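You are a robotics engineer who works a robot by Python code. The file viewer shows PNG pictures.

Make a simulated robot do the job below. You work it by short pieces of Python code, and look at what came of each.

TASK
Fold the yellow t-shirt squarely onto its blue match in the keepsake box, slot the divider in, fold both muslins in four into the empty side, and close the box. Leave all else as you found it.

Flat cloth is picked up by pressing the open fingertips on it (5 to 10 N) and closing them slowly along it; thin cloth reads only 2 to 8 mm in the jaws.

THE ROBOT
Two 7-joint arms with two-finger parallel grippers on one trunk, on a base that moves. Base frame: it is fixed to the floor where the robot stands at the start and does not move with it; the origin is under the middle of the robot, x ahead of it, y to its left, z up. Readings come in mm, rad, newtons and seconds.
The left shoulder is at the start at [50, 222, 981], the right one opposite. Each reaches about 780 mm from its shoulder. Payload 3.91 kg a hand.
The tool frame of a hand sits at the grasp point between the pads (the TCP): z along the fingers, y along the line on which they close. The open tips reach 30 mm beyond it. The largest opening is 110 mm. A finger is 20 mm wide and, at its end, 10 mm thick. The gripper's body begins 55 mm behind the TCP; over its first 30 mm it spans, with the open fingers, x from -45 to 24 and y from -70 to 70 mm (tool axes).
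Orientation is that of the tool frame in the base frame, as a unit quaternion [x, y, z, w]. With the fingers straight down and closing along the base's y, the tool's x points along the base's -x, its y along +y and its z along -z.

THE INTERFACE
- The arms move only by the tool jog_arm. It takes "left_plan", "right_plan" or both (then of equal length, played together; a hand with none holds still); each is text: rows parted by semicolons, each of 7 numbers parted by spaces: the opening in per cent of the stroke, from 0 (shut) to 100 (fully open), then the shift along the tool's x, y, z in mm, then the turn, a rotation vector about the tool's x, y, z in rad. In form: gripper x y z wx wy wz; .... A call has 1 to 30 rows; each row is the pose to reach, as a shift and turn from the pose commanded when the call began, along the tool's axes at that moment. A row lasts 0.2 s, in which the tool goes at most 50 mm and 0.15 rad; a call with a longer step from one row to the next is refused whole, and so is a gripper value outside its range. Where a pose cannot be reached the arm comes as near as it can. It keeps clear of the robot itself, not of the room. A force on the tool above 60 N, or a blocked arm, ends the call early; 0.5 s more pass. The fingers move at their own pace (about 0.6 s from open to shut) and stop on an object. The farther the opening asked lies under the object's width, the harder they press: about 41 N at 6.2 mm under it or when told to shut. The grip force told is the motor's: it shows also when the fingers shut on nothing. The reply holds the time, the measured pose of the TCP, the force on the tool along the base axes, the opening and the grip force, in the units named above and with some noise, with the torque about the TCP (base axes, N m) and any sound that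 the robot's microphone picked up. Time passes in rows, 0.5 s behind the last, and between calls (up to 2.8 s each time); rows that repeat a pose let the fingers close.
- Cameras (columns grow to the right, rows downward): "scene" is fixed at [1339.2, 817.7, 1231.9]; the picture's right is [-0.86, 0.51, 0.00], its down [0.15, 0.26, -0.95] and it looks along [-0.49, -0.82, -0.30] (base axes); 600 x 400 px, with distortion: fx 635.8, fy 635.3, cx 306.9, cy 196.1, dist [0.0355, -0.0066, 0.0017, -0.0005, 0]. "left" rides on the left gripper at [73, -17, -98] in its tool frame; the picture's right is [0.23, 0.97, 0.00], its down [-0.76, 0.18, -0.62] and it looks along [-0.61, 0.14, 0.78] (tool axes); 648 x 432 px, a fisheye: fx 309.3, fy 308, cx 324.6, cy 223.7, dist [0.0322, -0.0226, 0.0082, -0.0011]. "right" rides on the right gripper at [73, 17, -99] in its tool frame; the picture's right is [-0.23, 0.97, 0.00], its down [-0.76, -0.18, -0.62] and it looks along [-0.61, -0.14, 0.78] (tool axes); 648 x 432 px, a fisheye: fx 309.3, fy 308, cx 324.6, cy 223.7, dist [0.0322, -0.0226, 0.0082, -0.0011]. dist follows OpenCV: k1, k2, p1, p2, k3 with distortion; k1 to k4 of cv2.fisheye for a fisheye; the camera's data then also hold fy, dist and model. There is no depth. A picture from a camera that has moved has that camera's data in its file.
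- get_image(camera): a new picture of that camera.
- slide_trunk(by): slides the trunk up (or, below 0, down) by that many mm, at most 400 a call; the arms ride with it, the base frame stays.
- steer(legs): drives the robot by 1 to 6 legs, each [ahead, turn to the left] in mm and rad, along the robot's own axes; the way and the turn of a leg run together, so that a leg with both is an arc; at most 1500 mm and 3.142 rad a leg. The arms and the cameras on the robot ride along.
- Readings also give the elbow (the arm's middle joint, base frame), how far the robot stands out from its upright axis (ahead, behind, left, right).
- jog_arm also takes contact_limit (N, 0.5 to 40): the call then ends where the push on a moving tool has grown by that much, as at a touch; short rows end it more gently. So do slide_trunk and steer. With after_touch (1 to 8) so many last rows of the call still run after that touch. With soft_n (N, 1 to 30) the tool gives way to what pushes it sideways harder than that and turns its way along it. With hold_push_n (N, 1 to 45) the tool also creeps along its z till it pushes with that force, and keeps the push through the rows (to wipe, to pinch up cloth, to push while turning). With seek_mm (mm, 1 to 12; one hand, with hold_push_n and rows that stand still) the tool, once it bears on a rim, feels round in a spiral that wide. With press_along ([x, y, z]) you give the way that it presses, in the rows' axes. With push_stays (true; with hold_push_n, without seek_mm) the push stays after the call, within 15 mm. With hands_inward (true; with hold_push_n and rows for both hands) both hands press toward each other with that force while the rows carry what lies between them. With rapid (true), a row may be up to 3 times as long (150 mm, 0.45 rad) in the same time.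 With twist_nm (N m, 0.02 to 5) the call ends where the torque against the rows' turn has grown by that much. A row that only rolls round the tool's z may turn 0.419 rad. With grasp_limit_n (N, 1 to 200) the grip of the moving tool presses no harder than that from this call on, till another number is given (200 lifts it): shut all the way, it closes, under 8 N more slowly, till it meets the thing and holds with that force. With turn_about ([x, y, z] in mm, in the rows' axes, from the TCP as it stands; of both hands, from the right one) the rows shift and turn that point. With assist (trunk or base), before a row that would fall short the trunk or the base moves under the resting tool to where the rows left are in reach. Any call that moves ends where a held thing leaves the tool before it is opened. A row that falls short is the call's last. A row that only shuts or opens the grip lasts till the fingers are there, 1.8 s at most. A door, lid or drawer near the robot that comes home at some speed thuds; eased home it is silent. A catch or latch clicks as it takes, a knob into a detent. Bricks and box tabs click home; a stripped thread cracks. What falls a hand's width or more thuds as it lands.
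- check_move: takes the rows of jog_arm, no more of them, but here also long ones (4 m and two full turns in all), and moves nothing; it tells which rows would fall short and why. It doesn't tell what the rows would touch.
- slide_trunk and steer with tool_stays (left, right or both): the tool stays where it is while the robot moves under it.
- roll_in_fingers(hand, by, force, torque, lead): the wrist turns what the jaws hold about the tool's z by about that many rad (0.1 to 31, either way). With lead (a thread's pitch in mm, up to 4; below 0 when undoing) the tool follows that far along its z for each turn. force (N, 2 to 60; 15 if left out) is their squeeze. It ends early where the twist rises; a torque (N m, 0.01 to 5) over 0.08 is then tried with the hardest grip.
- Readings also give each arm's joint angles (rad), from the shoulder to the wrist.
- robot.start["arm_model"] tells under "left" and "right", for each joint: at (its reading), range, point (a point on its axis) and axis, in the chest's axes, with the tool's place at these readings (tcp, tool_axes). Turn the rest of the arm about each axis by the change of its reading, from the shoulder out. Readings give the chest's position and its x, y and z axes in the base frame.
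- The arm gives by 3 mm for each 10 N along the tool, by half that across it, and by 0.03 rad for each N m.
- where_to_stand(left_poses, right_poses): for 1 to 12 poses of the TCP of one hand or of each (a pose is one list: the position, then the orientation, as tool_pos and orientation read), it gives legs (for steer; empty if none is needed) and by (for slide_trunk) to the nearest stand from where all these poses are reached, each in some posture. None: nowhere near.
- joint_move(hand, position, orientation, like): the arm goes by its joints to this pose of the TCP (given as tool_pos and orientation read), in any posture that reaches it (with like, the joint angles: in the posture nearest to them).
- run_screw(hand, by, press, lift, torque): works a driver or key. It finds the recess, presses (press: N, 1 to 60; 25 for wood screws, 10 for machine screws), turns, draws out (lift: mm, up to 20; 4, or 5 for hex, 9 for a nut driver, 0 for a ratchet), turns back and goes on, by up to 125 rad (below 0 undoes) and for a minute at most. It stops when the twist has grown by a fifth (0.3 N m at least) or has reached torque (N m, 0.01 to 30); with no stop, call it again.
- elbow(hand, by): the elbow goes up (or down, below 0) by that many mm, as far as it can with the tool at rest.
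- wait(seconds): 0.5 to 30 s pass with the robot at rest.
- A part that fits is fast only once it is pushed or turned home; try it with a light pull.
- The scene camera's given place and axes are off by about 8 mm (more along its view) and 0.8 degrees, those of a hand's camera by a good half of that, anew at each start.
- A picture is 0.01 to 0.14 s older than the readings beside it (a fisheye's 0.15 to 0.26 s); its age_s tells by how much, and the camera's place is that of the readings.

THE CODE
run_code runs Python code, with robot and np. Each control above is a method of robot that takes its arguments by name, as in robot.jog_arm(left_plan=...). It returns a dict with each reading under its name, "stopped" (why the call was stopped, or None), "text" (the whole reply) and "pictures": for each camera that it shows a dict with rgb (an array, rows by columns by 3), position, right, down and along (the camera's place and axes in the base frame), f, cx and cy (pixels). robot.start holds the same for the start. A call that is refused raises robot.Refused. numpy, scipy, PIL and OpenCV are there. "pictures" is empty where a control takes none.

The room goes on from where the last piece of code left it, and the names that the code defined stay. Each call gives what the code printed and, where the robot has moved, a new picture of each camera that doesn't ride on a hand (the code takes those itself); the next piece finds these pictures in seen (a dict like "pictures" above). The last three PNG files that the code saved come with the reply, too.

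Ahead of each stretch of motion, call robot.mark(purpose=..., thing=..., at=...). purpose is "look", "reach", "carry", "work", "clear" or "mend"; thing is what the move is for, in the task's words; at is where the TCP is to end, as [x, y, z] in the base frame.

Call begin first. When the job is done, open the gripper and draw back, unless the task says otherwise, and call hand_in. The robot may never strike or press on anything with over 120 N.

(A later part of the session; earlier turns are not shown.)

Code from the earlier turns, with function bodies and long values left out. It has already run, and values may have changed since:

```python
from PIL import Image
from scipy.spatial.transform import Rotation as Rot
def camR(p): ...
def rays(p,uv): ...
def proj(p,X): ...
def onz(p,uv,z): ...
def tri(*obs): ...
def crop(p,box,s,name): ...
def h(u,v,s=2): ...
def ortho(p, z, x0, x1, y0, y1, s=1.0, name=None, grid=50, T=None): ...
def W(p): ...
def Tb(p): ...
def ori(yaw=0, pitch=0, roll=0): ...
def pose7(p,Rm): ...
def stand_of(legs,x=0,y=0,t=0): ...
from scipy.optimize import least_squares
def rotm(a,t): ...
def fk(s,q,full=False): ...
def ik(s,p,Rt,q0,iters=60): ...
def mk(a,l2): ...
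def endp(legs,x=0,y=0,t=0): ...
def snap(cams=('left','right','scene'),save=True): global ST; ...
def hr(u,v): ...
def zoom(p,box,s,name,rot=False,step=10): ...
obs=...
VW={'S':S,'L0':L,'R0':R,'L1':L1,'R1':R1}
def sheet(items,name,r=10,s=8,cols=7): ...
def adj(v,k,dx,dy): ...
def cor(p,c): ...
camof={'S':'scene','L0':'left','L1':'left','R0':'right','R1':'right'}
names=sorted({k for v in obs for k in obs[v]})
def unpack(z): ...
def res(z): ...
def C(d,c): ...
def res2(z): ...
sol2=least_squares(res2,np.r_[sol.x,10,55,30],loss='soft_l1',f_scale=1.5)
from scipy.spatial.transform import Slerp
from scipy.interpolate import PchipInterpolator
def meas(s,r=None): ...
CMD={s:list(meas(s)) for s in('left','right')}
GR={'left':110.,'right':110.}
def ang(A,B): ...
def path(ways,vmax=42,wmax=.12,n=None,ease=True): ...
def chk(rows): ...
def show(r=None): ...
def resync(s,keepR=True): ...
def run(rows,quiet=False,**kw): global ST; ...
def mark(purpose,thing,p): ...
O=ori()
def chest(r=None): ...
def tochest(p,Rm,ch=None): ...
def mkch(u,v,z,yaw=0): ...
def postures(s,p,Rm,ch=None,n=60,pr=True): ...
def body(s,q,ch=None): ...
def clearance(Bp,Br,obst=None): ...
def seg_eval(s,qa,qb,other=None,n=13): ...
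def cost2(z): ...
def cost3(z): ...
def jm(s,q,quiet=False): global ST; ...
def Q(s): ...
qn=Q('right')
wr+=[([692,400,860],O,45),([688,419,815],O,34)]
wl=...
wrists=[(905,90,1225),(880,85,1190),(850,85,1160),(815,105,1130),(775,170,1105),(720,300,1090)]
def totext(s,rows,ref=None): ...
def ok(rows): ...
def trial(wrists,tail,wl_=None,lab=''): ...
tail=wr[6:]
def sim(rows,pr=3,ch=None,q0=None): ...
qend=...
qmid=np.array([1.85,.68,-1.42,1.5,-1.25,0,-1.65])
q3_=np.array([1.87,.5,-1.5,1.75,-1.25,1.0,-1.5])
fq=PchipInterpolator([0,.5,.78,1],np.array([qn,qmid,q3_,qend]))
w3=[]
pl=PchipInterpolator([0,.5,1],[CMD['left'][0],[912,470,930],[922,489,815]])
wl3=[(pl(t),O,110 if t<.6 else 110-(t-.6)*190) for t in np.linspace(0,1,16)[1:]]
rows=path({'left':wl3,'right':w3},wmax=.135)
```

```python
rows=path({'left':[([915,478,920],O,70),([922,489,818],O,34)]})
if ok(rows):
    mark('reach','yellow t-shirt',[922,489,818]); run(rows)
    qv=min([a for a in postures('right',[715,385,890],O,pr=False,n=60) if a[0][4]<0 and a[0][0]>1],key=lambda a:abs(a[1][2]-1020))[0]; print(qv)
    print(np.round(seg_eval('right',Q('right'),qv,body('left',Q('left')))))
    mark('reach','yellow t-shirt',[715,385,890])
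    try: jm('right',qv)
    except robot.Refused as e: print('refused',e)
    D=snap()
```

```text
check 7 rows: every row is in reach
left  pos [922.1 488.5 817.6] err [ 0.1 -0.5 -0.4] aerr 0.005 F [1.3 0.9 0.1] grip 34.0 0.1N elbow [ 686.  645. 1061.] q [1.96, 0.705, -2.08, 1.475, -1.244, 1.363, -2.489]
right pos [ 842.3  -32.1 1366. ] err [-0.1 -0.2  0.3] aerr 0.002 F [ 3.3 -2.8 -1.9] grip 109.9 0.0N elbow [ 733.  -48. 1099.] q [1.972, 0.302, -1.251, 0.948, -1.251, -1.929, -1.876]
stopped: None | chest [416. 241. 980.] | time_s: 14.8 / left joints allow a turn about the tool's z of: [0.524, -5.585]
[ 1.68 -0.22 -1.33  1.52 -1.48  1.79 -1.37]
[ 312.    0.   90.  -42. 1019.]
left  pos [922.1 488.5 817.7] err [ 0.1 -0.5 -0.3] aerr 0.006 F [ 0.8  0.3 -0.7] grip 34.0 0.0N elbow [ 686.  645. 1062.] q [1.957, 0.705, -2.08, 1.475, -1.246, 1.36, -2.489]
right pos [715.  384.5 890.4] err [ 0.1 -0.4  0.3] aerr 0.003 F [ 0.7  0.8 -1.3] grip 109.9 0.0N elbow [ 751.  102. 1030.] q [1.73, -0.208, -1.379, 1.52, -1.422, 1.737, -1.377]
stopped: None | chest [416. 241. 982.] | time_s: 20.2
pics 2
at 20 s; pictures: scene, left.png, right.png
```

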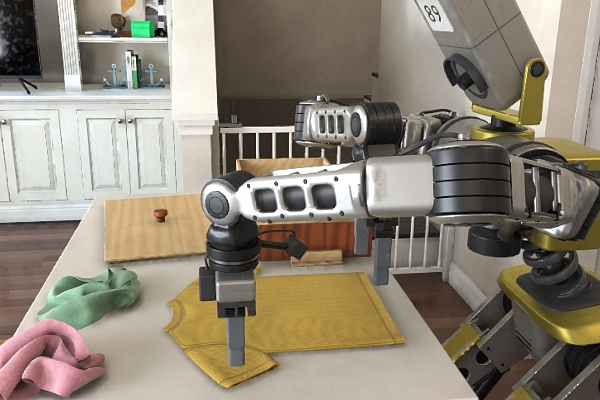

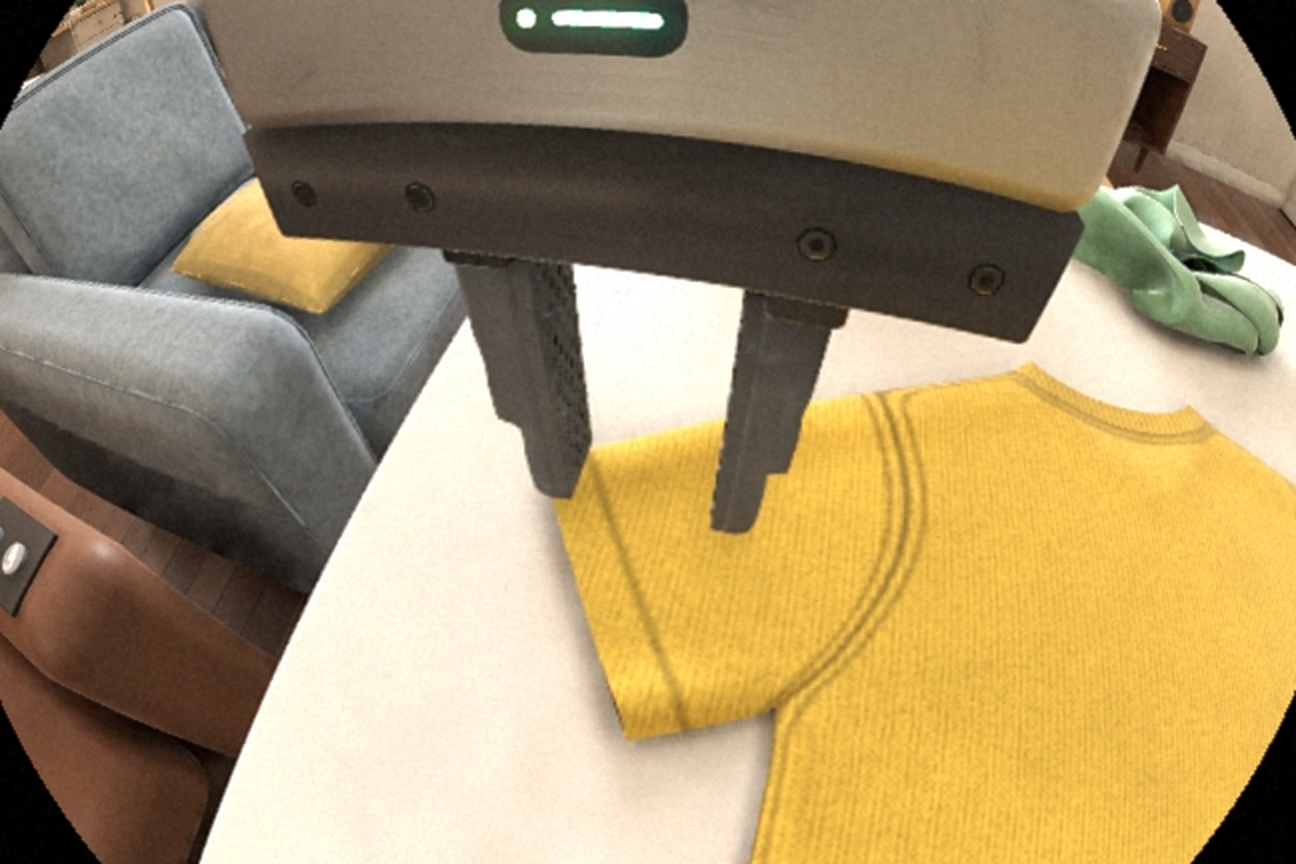

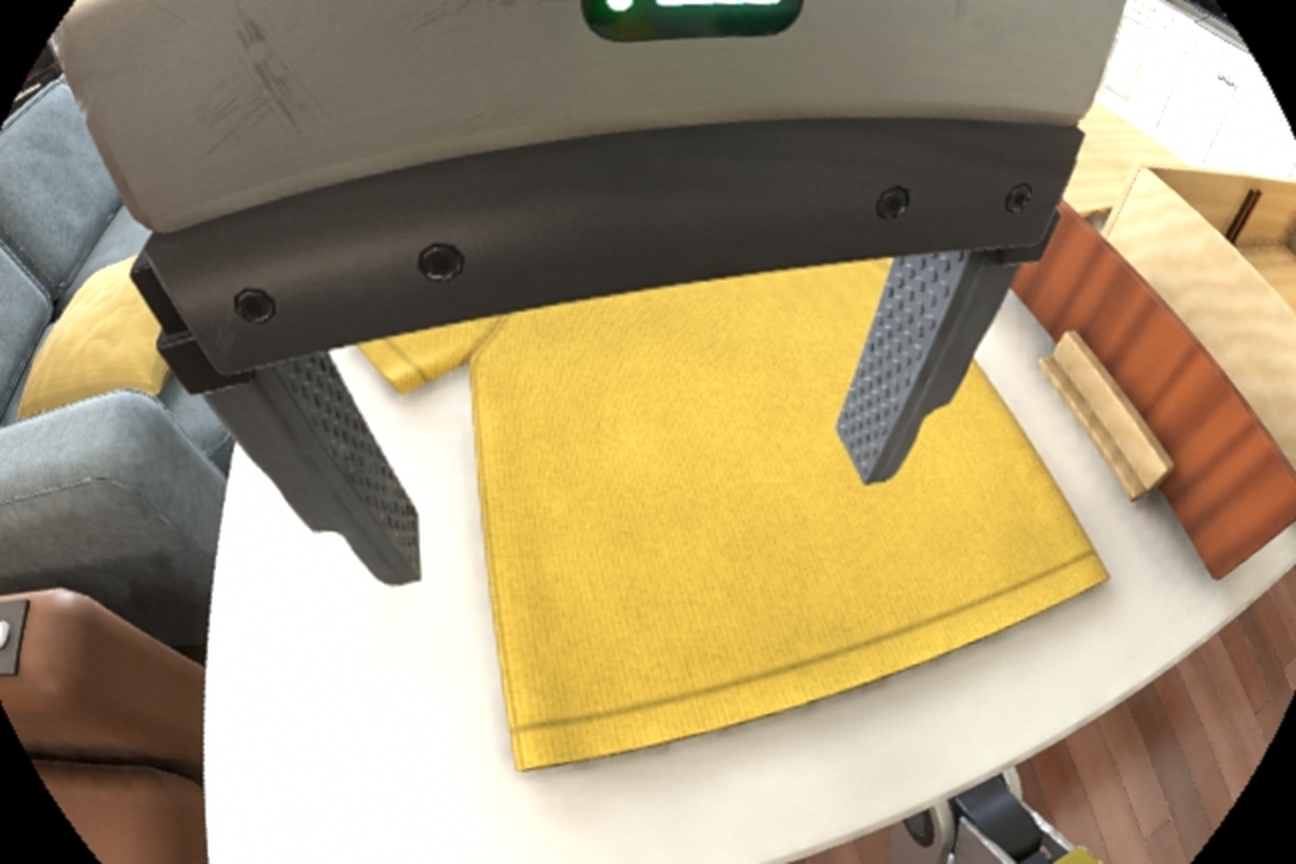

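```python
D2=D
VW['L2']=D['left']; VW['R2']=D['right']; camof['L2']='left'; camof['R2']='right'
obs['L2']=dict(slB=hr(628,741),colL=hr(1029,361),colR=hr(1191,405))
obs['R2']=dict(hemL=hr(519,771),hemR=hr(1110,578),slB=hr(404,393),dBN=hr(1217,579),bFL=hr(1141,168))
sheet([(v+k,VW[v],uv) for v in('L2','R2') for k,uv in obs[v].items()],'a.png',cols=4)
sol2=least_squares(res2,sol2.x,loss='soft_l1',f_scale=1.5)
CAL,XP=unpack(sol2.x[:-3]); print(sol2.x[:18].reshape(3,6),sol2.x[-3:], np.sqrt(np.mean(sol2.fun**2)))
for i,k in enumerate(names): print(k,XP[k].round(1),end='; ')
for v in ('L2','R2'):
    p=cor(VW[v],CAL[camof[v]]); print(v,{k:tuple((proj(p,W(XP[k]))[0]-obs[v][k]).round(1).tolist()) for k in obs[v]})
ortho(C(D,'left'),763.5,820,1050,230,560,3,'b.png',25,W)
ortho(C(D,'right'),763.5,640,900,130,500,3,'c.png',25,W)
```

```text
[[ -1.37  -1.81   3.42  20.83  -7.44 -19.4 ]
 [  0.43  -5.51  -9.61  -4.87  -1.31  -4.29]
 [ -1.23  -0.72  -0.49  -4.22   2.23   8.3 ]] [ 9.52 55.24 30.07] 0.7325403399706042
bFL [879.9   3.1 850.7]; bFLb [880.    3.1 760.4]; bFR [ 881.5 -397.2  850.7]; bNL [644.2   2.3 850.7]; bNLb [644.2   2.3 760.4]; bNR [ 645.8 -398.1  850.7]; bNRb [ 645.8 -398.1  760.4]; colL [1026.7  353.3  762.8]; colR [1025.4  262.3  763.3]; dBF [861.6 110.6 767.4]; dBN [642.4 108.  767.5]; dTF [861.1 107.2 839.3]; dTN [640.6 108.1 839.2]; hemL [672.7 439.5 763.7]; hemR [671.7 176.3 764.6]; knob [1060.8 -131.5  797.4]; lidFL [1150.9   82.9  770.4]; lidFR [1207.3 -316.9  770.4]; lidNL [916.2  49.8 770.4]; lidNR [ 972.6 -350.   770.4]; rugL [769.1 667.3   3. ]; rugR [ 770.6 -535.6    3.4]; slB [861.8 478.5 763.8]; slT [934.3 522.7 763. ]; srB [859.6 136.5 766.1]; srT [930.1  92.3 765.2]; L2 {'slB': (-0.6, -0.1), 'colL': (-0.4, -0.1), 'colR': (-0.3, 0.0)}
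R2 {'hemL': (0.1, 0.1), 'hemR': (0.1, -0.5), 'slB': (2.8, 0.7), 'dBN': (0.2, -0.7), 'bFL': (2.2, 0.5)}
at 20 s; pictures: a.png, b.png, c.png
```

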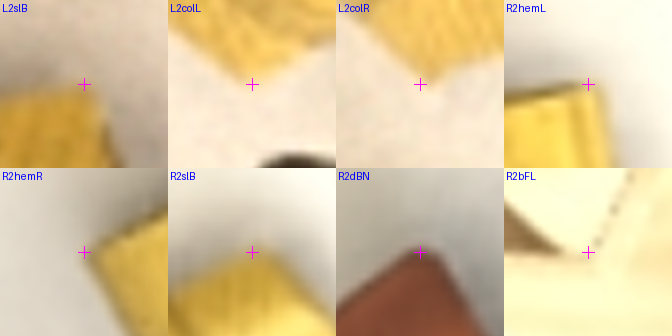

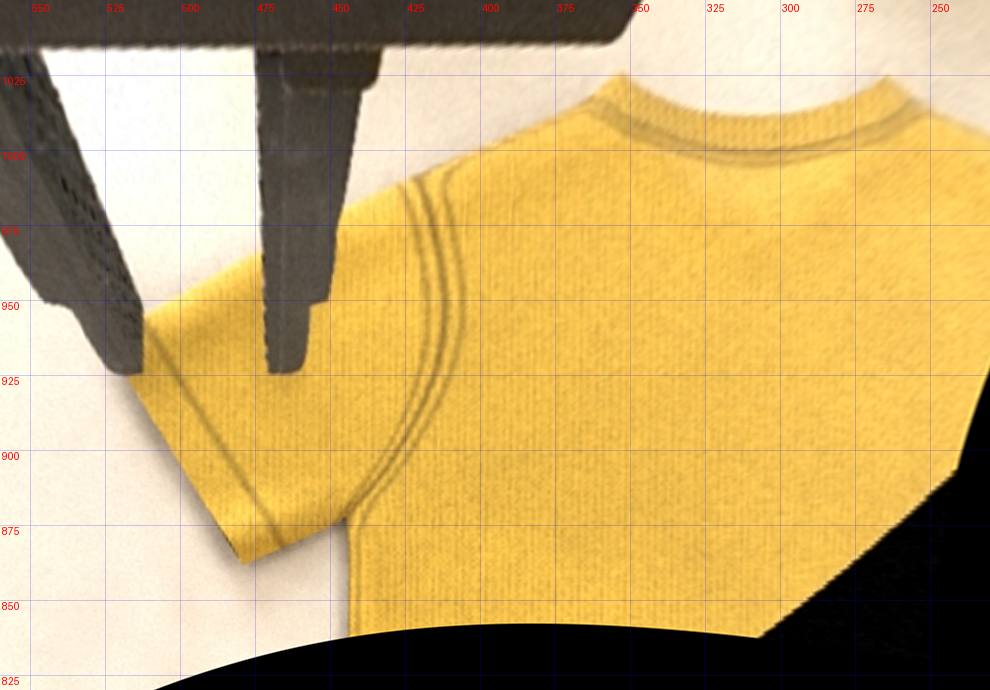

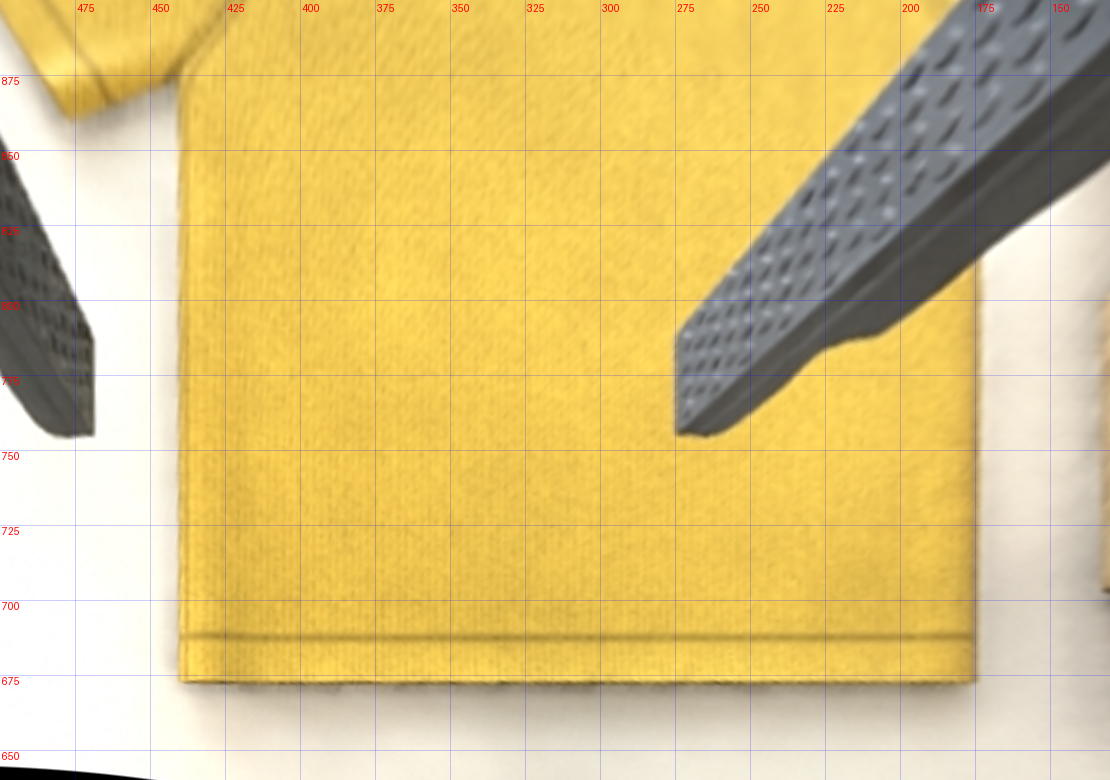

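```python
def pinch_rows(spec,nwait=5,step=4):
    """spec: {hand: drift (unit vector of the tool's travel while closing, or None)}"""
    gs=None; out={}
    for s,dr in spec.items():
        p,Rm=CMD[s]; g0=GR[s]; n=int(np.floor((max(GR[x] for x in spec)-13)/step))
        gl=[g0]*nwait+list(np.linspace(g0,13,n+1)[1:])+[0,0,0]
        d=np.zeros(3) if dr is None else np.array(dr,float)
        out[s]=[(p+d*(g0-max(g,6))/2,Rm,g) for g in gl]
    return out
rows=path({'left':[([922,489,812],O,34),([922,489,797],O,34)],'right':[([690,416,830],O,34),([686,420,797],O,34)]},vmax=35)
if ok(rows):
    mark('reach','yellow t-shirt',[686,420,793]); run(rows)
    pr=pinch_rows({'left':[0,-1,0],'right':[0,-1,0]})
    run(pr,hold_push_n=7); D=snap()
```

```text
check 5 rows: every row is in reach
left  pos [922.2 488.5 796.8] err [ 0.2 -0.5 -0.2] aerr 0.006 F [0.4 1.4 0.4] grip 34.0 0.0N elbow [ 689.  645. 1053.] q [1.918, 0.705, -2.087, 1.478, -1.269, 1.321, -2.482]
right pos [685.9 420.5 796.6] err [-0.1  0.5 -0.4] aerr 0.002 F [1.2 0.2 0.4] grip 34.0 0.0N elbow [741. 137. 997.] q [1.632, -0.33, -1.595, 1.494, -1.508, 1.531, -1.309]
stopped: None | chest [416. 241. 981.] | time_s: 21.6 / left joints allow a turn about the tool's z of: [0.524, -5.585] / right joints allow a turn about the tool's z of: [4.363, -1.571]
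left  pos [922.6 475.2 792.4] err [ 0.6  0.2 -4.6] aerr 0.007 F [1.3 3.3 6.3] grip 4.3 11.7N elbow [ 695.  638. 1051.] q [1.902, 0.674, -2.08, 1.482, -1.281, 1.311, -2.443]
right pos [685.2 407.6 792.2] err [-0.8  1.6 -4.8] aerr 0.009 F [0.9 0.9 8.9] grip 4.6 10.2N elbow [747. 125. 995.] q [1.625, -0.283, -1.606, 1.562, -1.52, 1.513, -1.288]
stopped: None | chest [415. 241. 981.] | time_s: 24.5 / left joints allow a turn about the tool's z of: [0.524, -5.585] / right joints allow a turn about the tool's z of: [4.363, -1.571]
pics 3
at 25 s; pictures: scene, left.png, right.png
```

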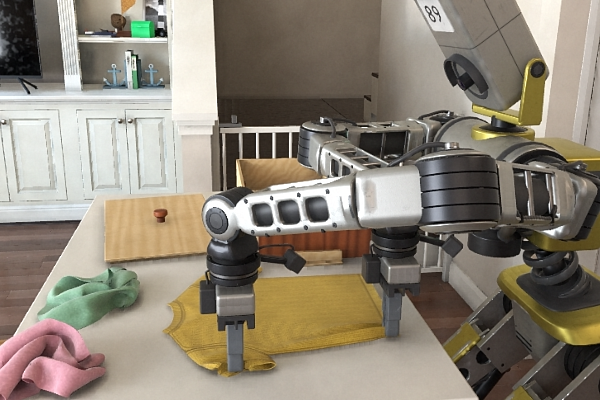

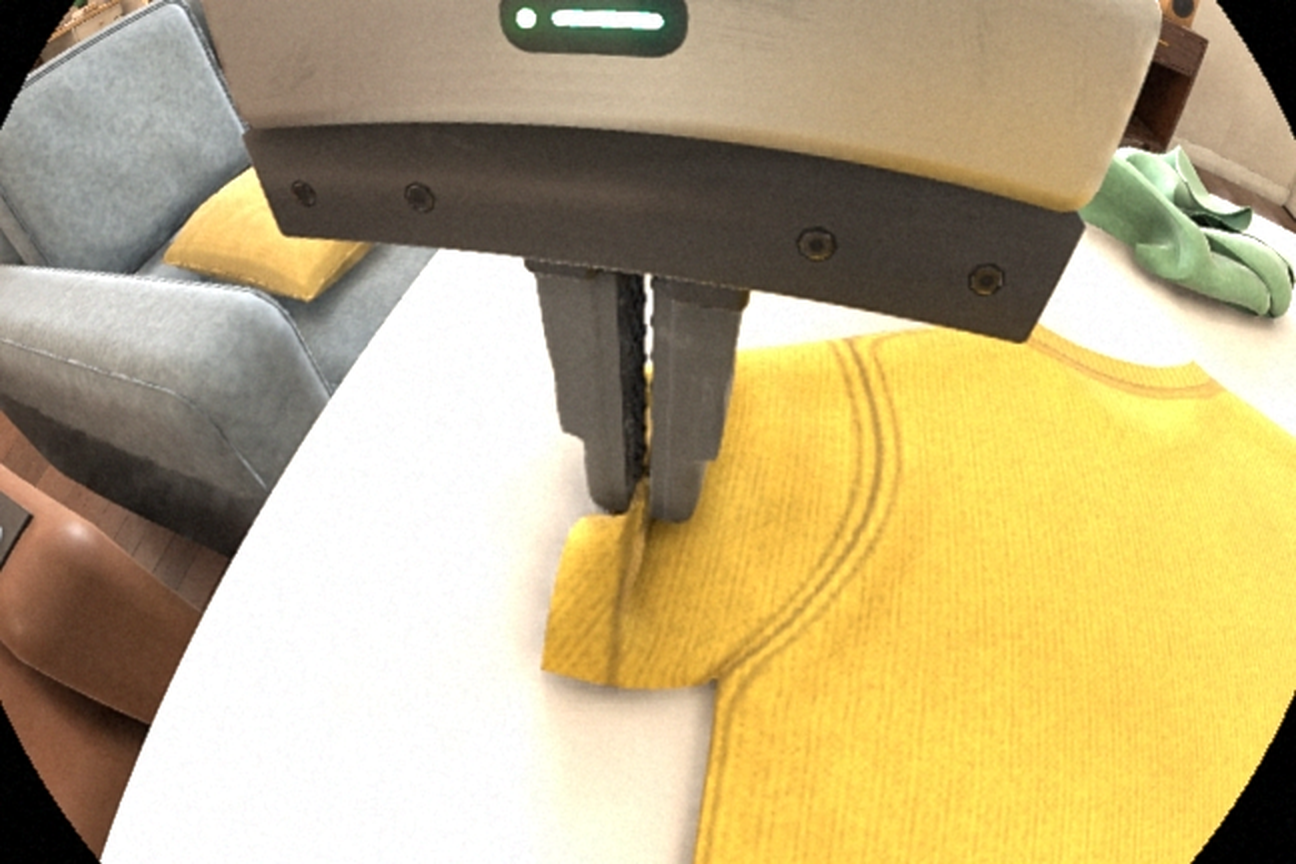

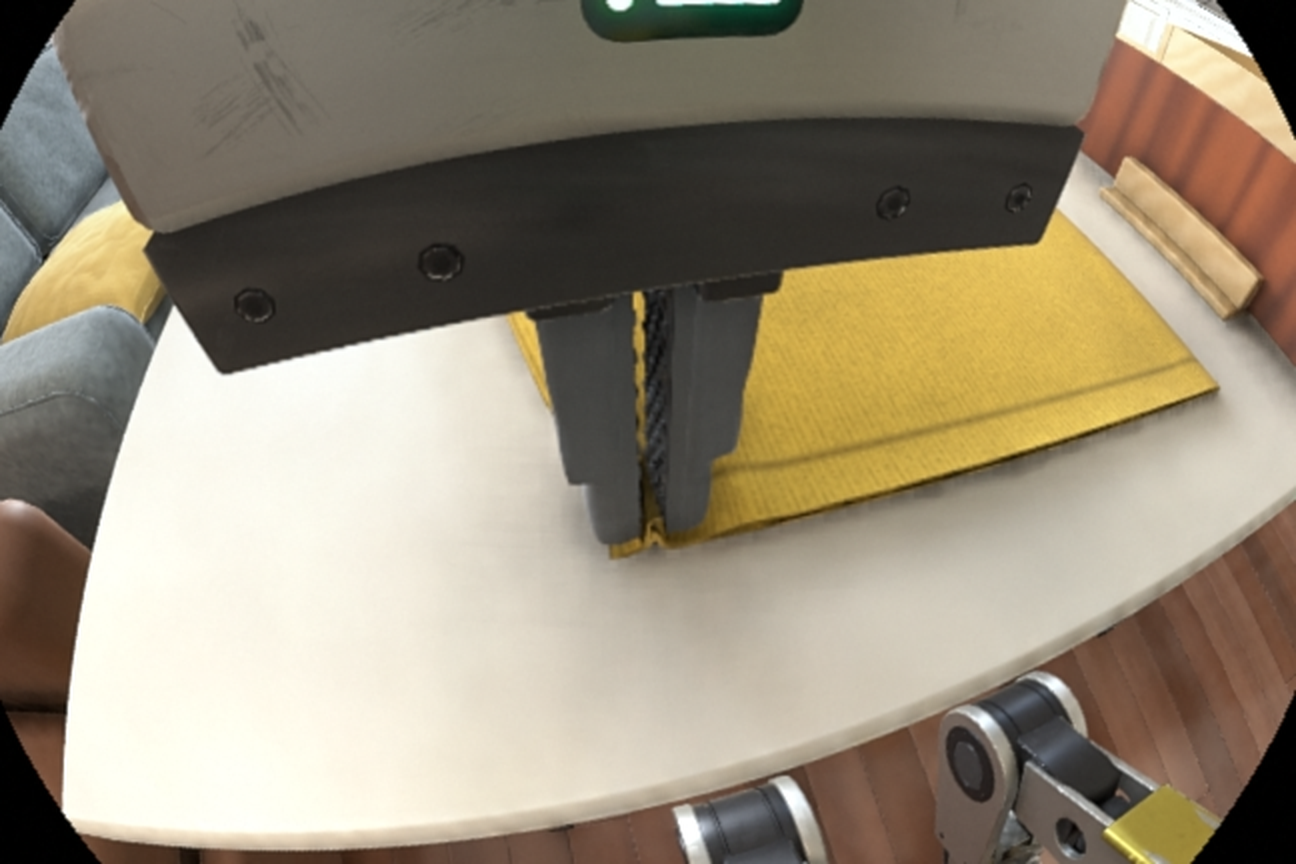

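```python
ZT=760.
def tip2tcp(t,Rm): return np.array(t,float)-30*Rm[:,2]
def tipof(s): return CMD[s][0]+30*CMD[s][1][:,2]
def arc_rows(spec,n=15,hk=.88):
    """spec: {hand:(end tip point, end orientation[,height])}: a half-ellipse of the finger tips"""
    out={}
    for s,sp in spec.items():
        e,Re=np.array(sp[0],float),sp[1]; a=tipof(s); Rs=CMD[s][1]; sl=Slerp([0,1],Rot.from_matrix([Rs,Re]))
        H=sp[2] if len(sp)>2 else hk*np.linalg.norm((e-a)[:2])/2
        w=np.ones(n); w[0]=.6; w[-1]=.4; w[-2]=.75; T=np.cumsum(w)/w.sum(); rows=[]
        for t in T:
            k=(1-np.cos(np.pi*t))/2; p=a+(e-a)*k+np.array([0,0,H*np.sin(np.pi*t)]); kk=np.clip((t-.2)/.8,0,1); Rm=sl(kk*kk*(3-2*kk)).as_matrix()
            rows.append((tip2tcp(p,Rm),Rm,GR[s]))
        out[s]=rows
    return out
OL=ori(roll=.5); print(OL[:,2])
rows=arc_rows({'left':([922,294,771],OL,80),'right':([686,361,770.5],OL,22)})
if ok(rows):
    mark('work','yellow t-shirt',rows['left'][-1][0]); run(rows); D=snap()
```

```text
[ 0.    0.48 -0.88]
check 15 rows: every row is in reach
left  pos [922.4 279.4 795.9] err [ 0.4 -0.2 -1.4] aerr 0.008 F [0.6 0.  0. ] grip 4.0 11.1N elbow [ 750.  406. 1044.] q [1.826, -0.148, -2.128, 0.986, -1.285, 1.662, -2.147]
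right pos [685.7 347.3 796.6] err [-0.3  0.7 -0.2] aerr 0.003 F [-1.1  0.8  3.7] grip 4.3 8.8N elbow [762. -22. 951.] q [1.47, 0.216, -1.553, 2.114, -1.829, 1.147, -1.203]
stopped: None | chest [416. 241. 981.] | time_s: 28.0 / left joints allow a turn about the tool's z of: [0.873, -5.236] / right joints allow a turn about the tool's z of: [4.712, -1.745]
pics 4
at 29 s; pictures: scene, left.png, right.png
```

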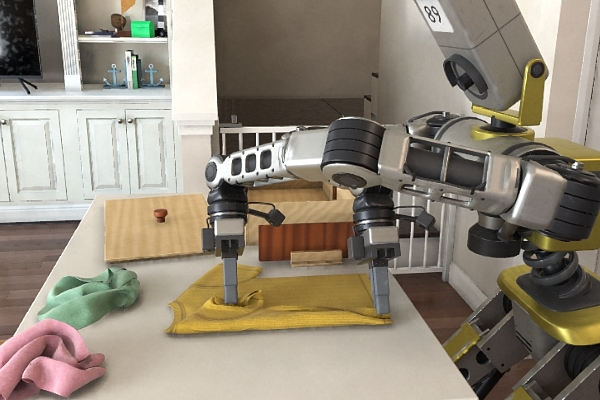

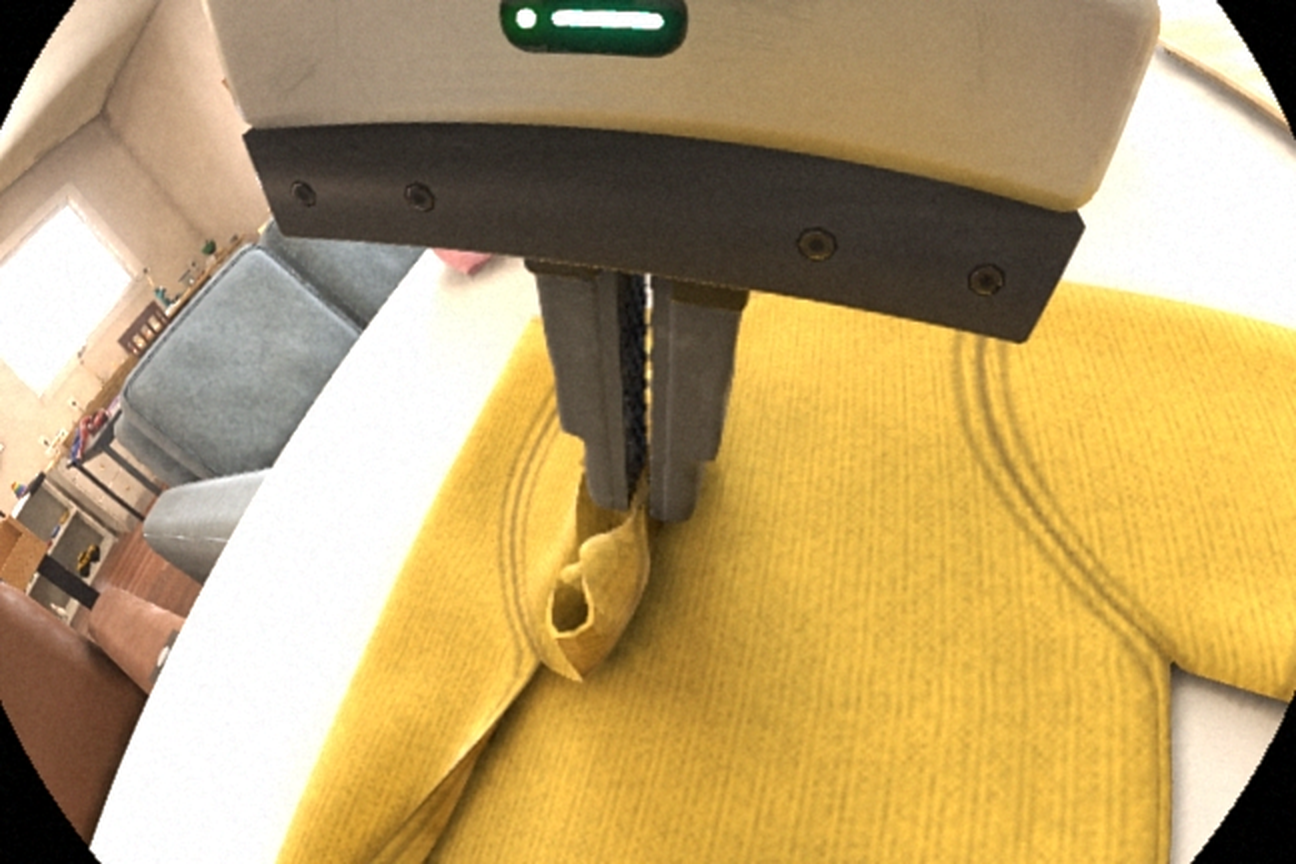

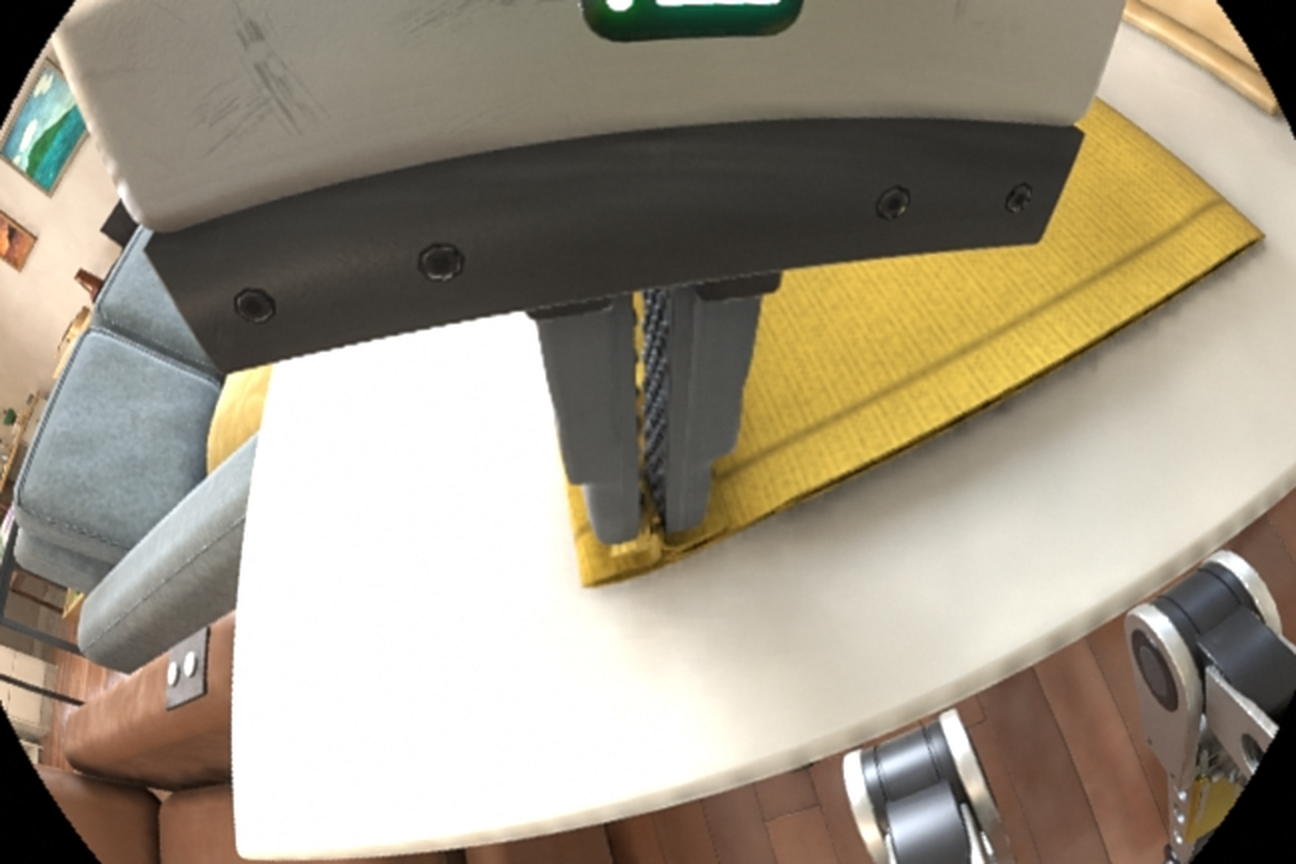

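```python
ortho(C(D,'left'),765,790,1050,150,480,3,'a.png',25,W)
ortho(C(D,'right'),765,640,850,150,480,3,'b.png',25,W)
ortho(C(D,'scene'),765,640,1060,60,480,2.2,'c.png',25,W)
```

```text
at 29 s; pictures: a.png, b.png, c.png
```

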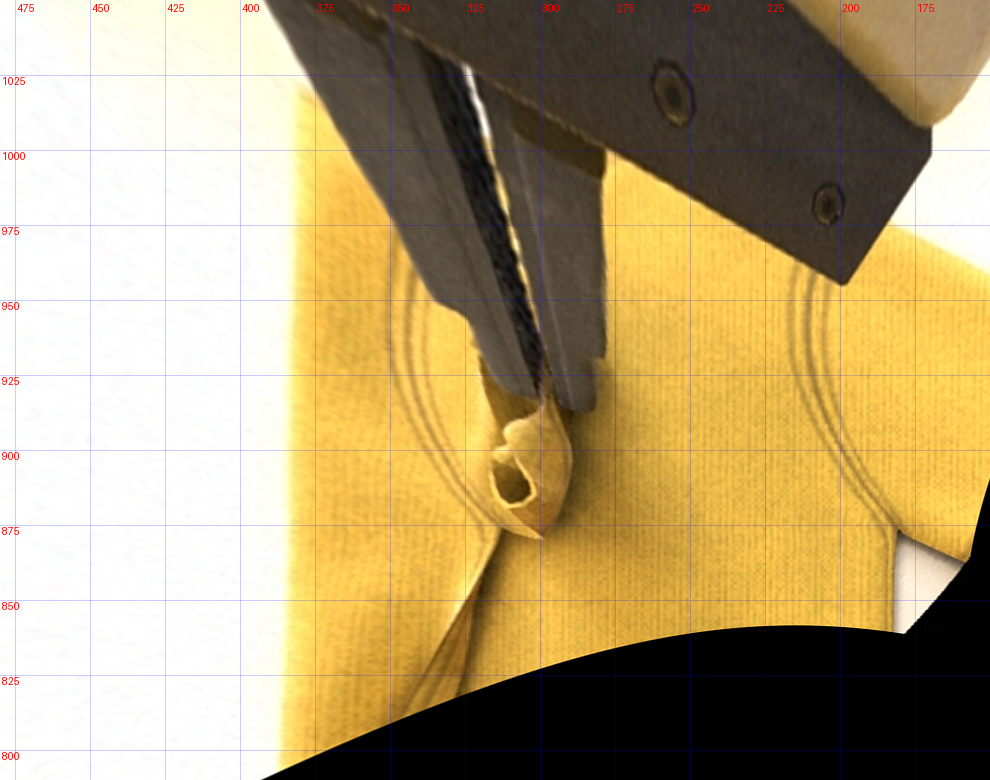

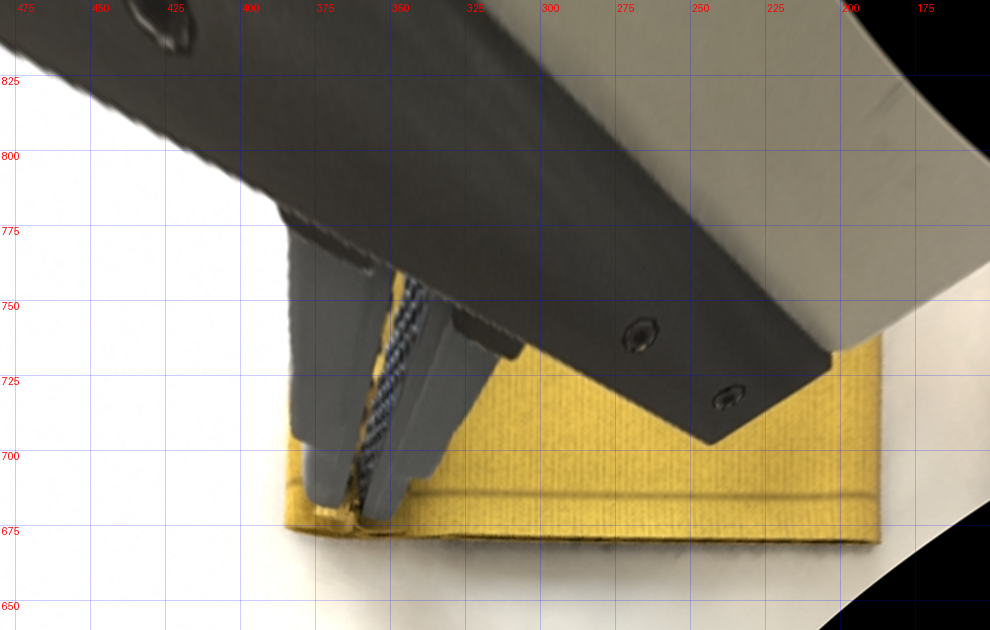

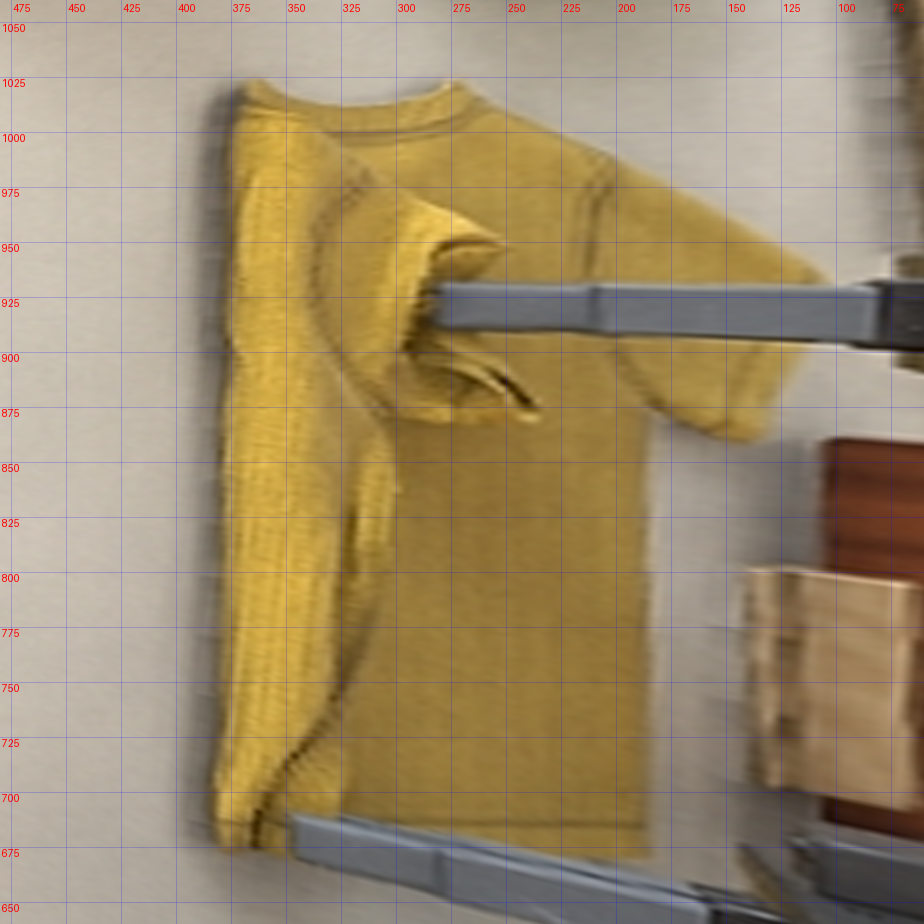

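```python
def rel_rows(spec):
    """spec: {hand:[(shift from now (table frame), opening[, orientation]),...]} one row each"""
    return {s:[(CMD[s][0]+np.array(a[0],float),a[2] if len(a)>2 else CMD[s][1],a[1]) for a in l] for s,l in spec.items()}
seq=[([0,0,2],16),([0,0,3],16),([0,-3,3],16),([0,-12,4],16),([0,-24,7],16),([0,-36,14],20),([0,-46,28],28),([0,-52,45],34)]
rows=rel_rows({'left':seq,'right':seq})
if ok(rows):
    mark('clear','yellow t-shirt',rows['left'][-1][0]); run(rows); D=snap()
    ortho(C(D,'scene'),765,640,1060,60,480,2.2,'c.png',25,W)
```

```text
check 8 rows: every row is in reach
left  pos [922.4 227.1 840.3] err [ 0.4 -0.5 -2. ] aerr 0.002 F [ 2.   0.  -2.2] grip 34.3 0.1N elbow [ 733.  351. 1042.] q [1.833, -0.339, -2.079, 0.696, -1.258, 1.803, -2.246]
right pos [685.4 294.2 840.5] err [-0.6 -0.4 -1.3] aerr 0.002 F [ 0.3  0.1 -1.5] grip 34.3 0.1N elbow [751. -77. 975.] q [1.543, 0.403, -1.442, 2.262, -1.667, 1.199, -1.25]
stopped: None | chest [416. 241. 980.] | time_s: 34.2 / left joints allow a turn about the tool's z of: [0.698, -5.236] / right joints allow a turn about the tool's z of: [4.363, -1.745]
pics 5
at 34 s; pictures: scene, left.png, right.png, c.png
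```

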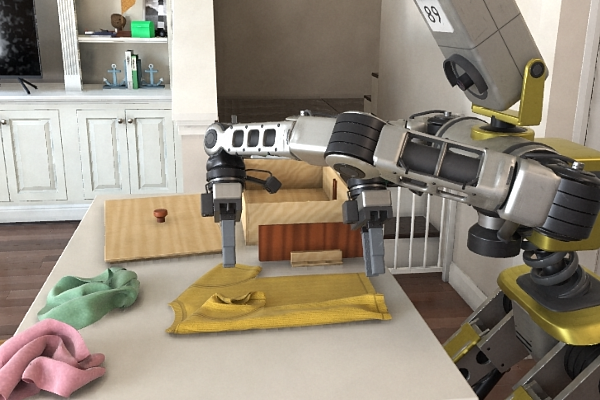

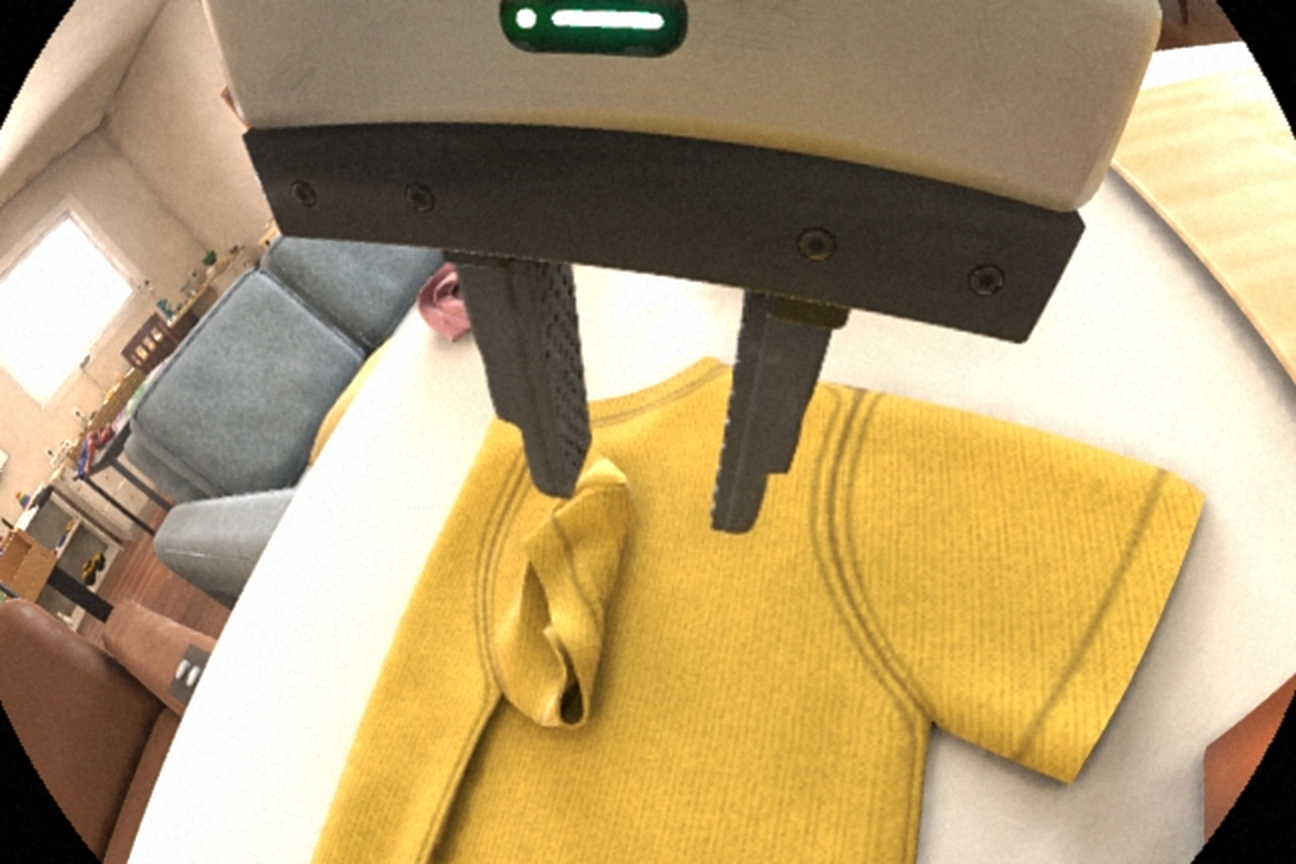

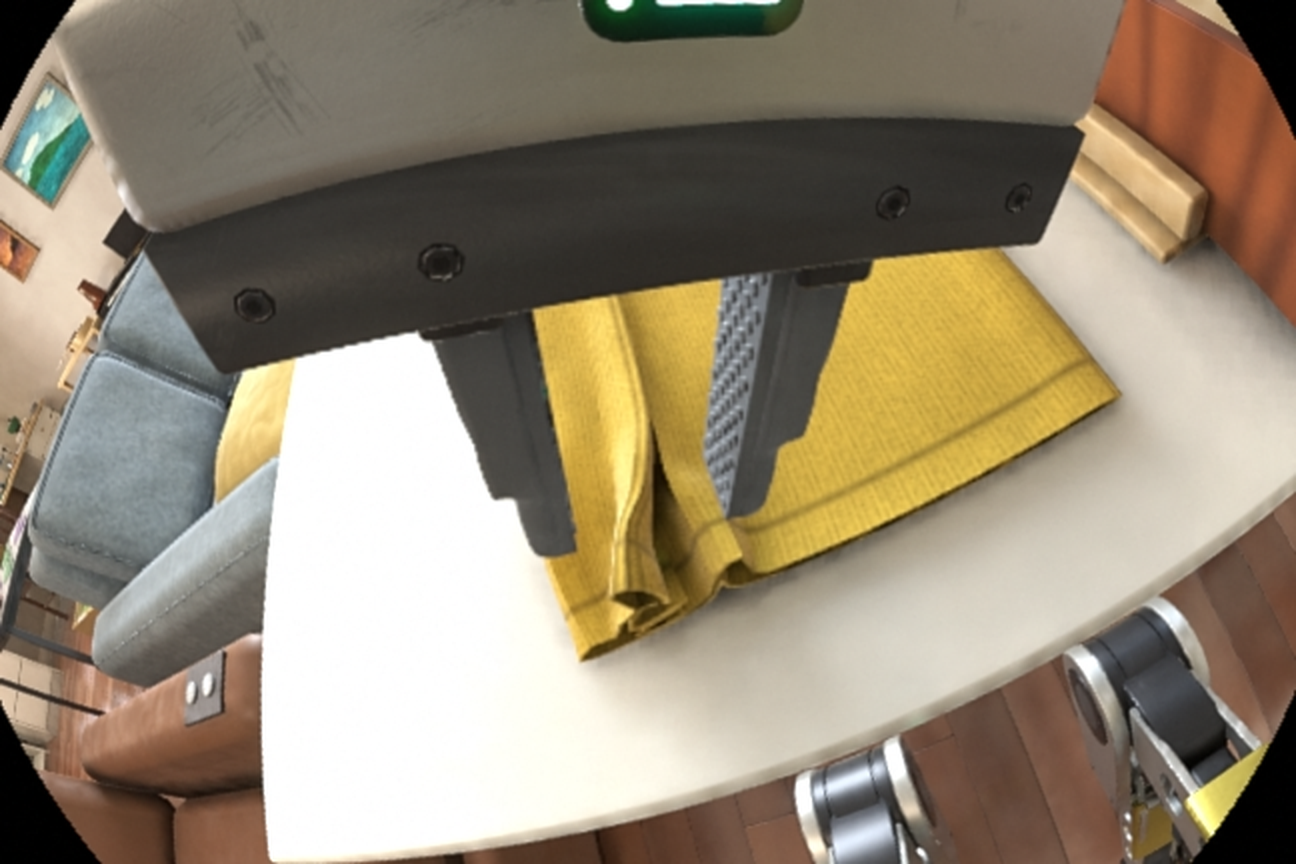

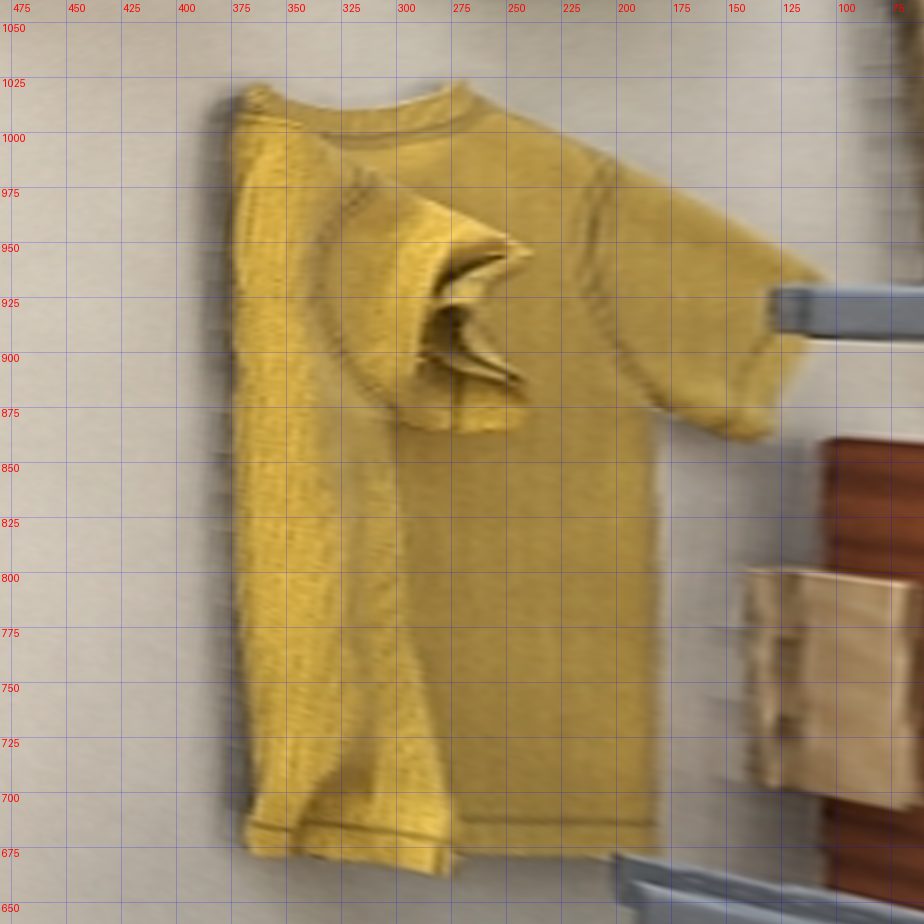

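```python
def rz(p,box,s,name):
    # box in the coordinates of the 2x turned picture
    im=Image.fromarray(p['rgb']).rotate(180).crop([b//2 for b in box]); im.resize((im.width*s,im.height*s),Image.BICUBIC).save(name)
rz(D['right'],(500,400,860,700),6,'a.png')
rz(D['left'],(420,400,720,780),5,'b.png')
zoom(D['scene'],(150,250,420,360),5,'c.png')
```

```text
at 34 s; pictures: a.png, b.png, c.png
```

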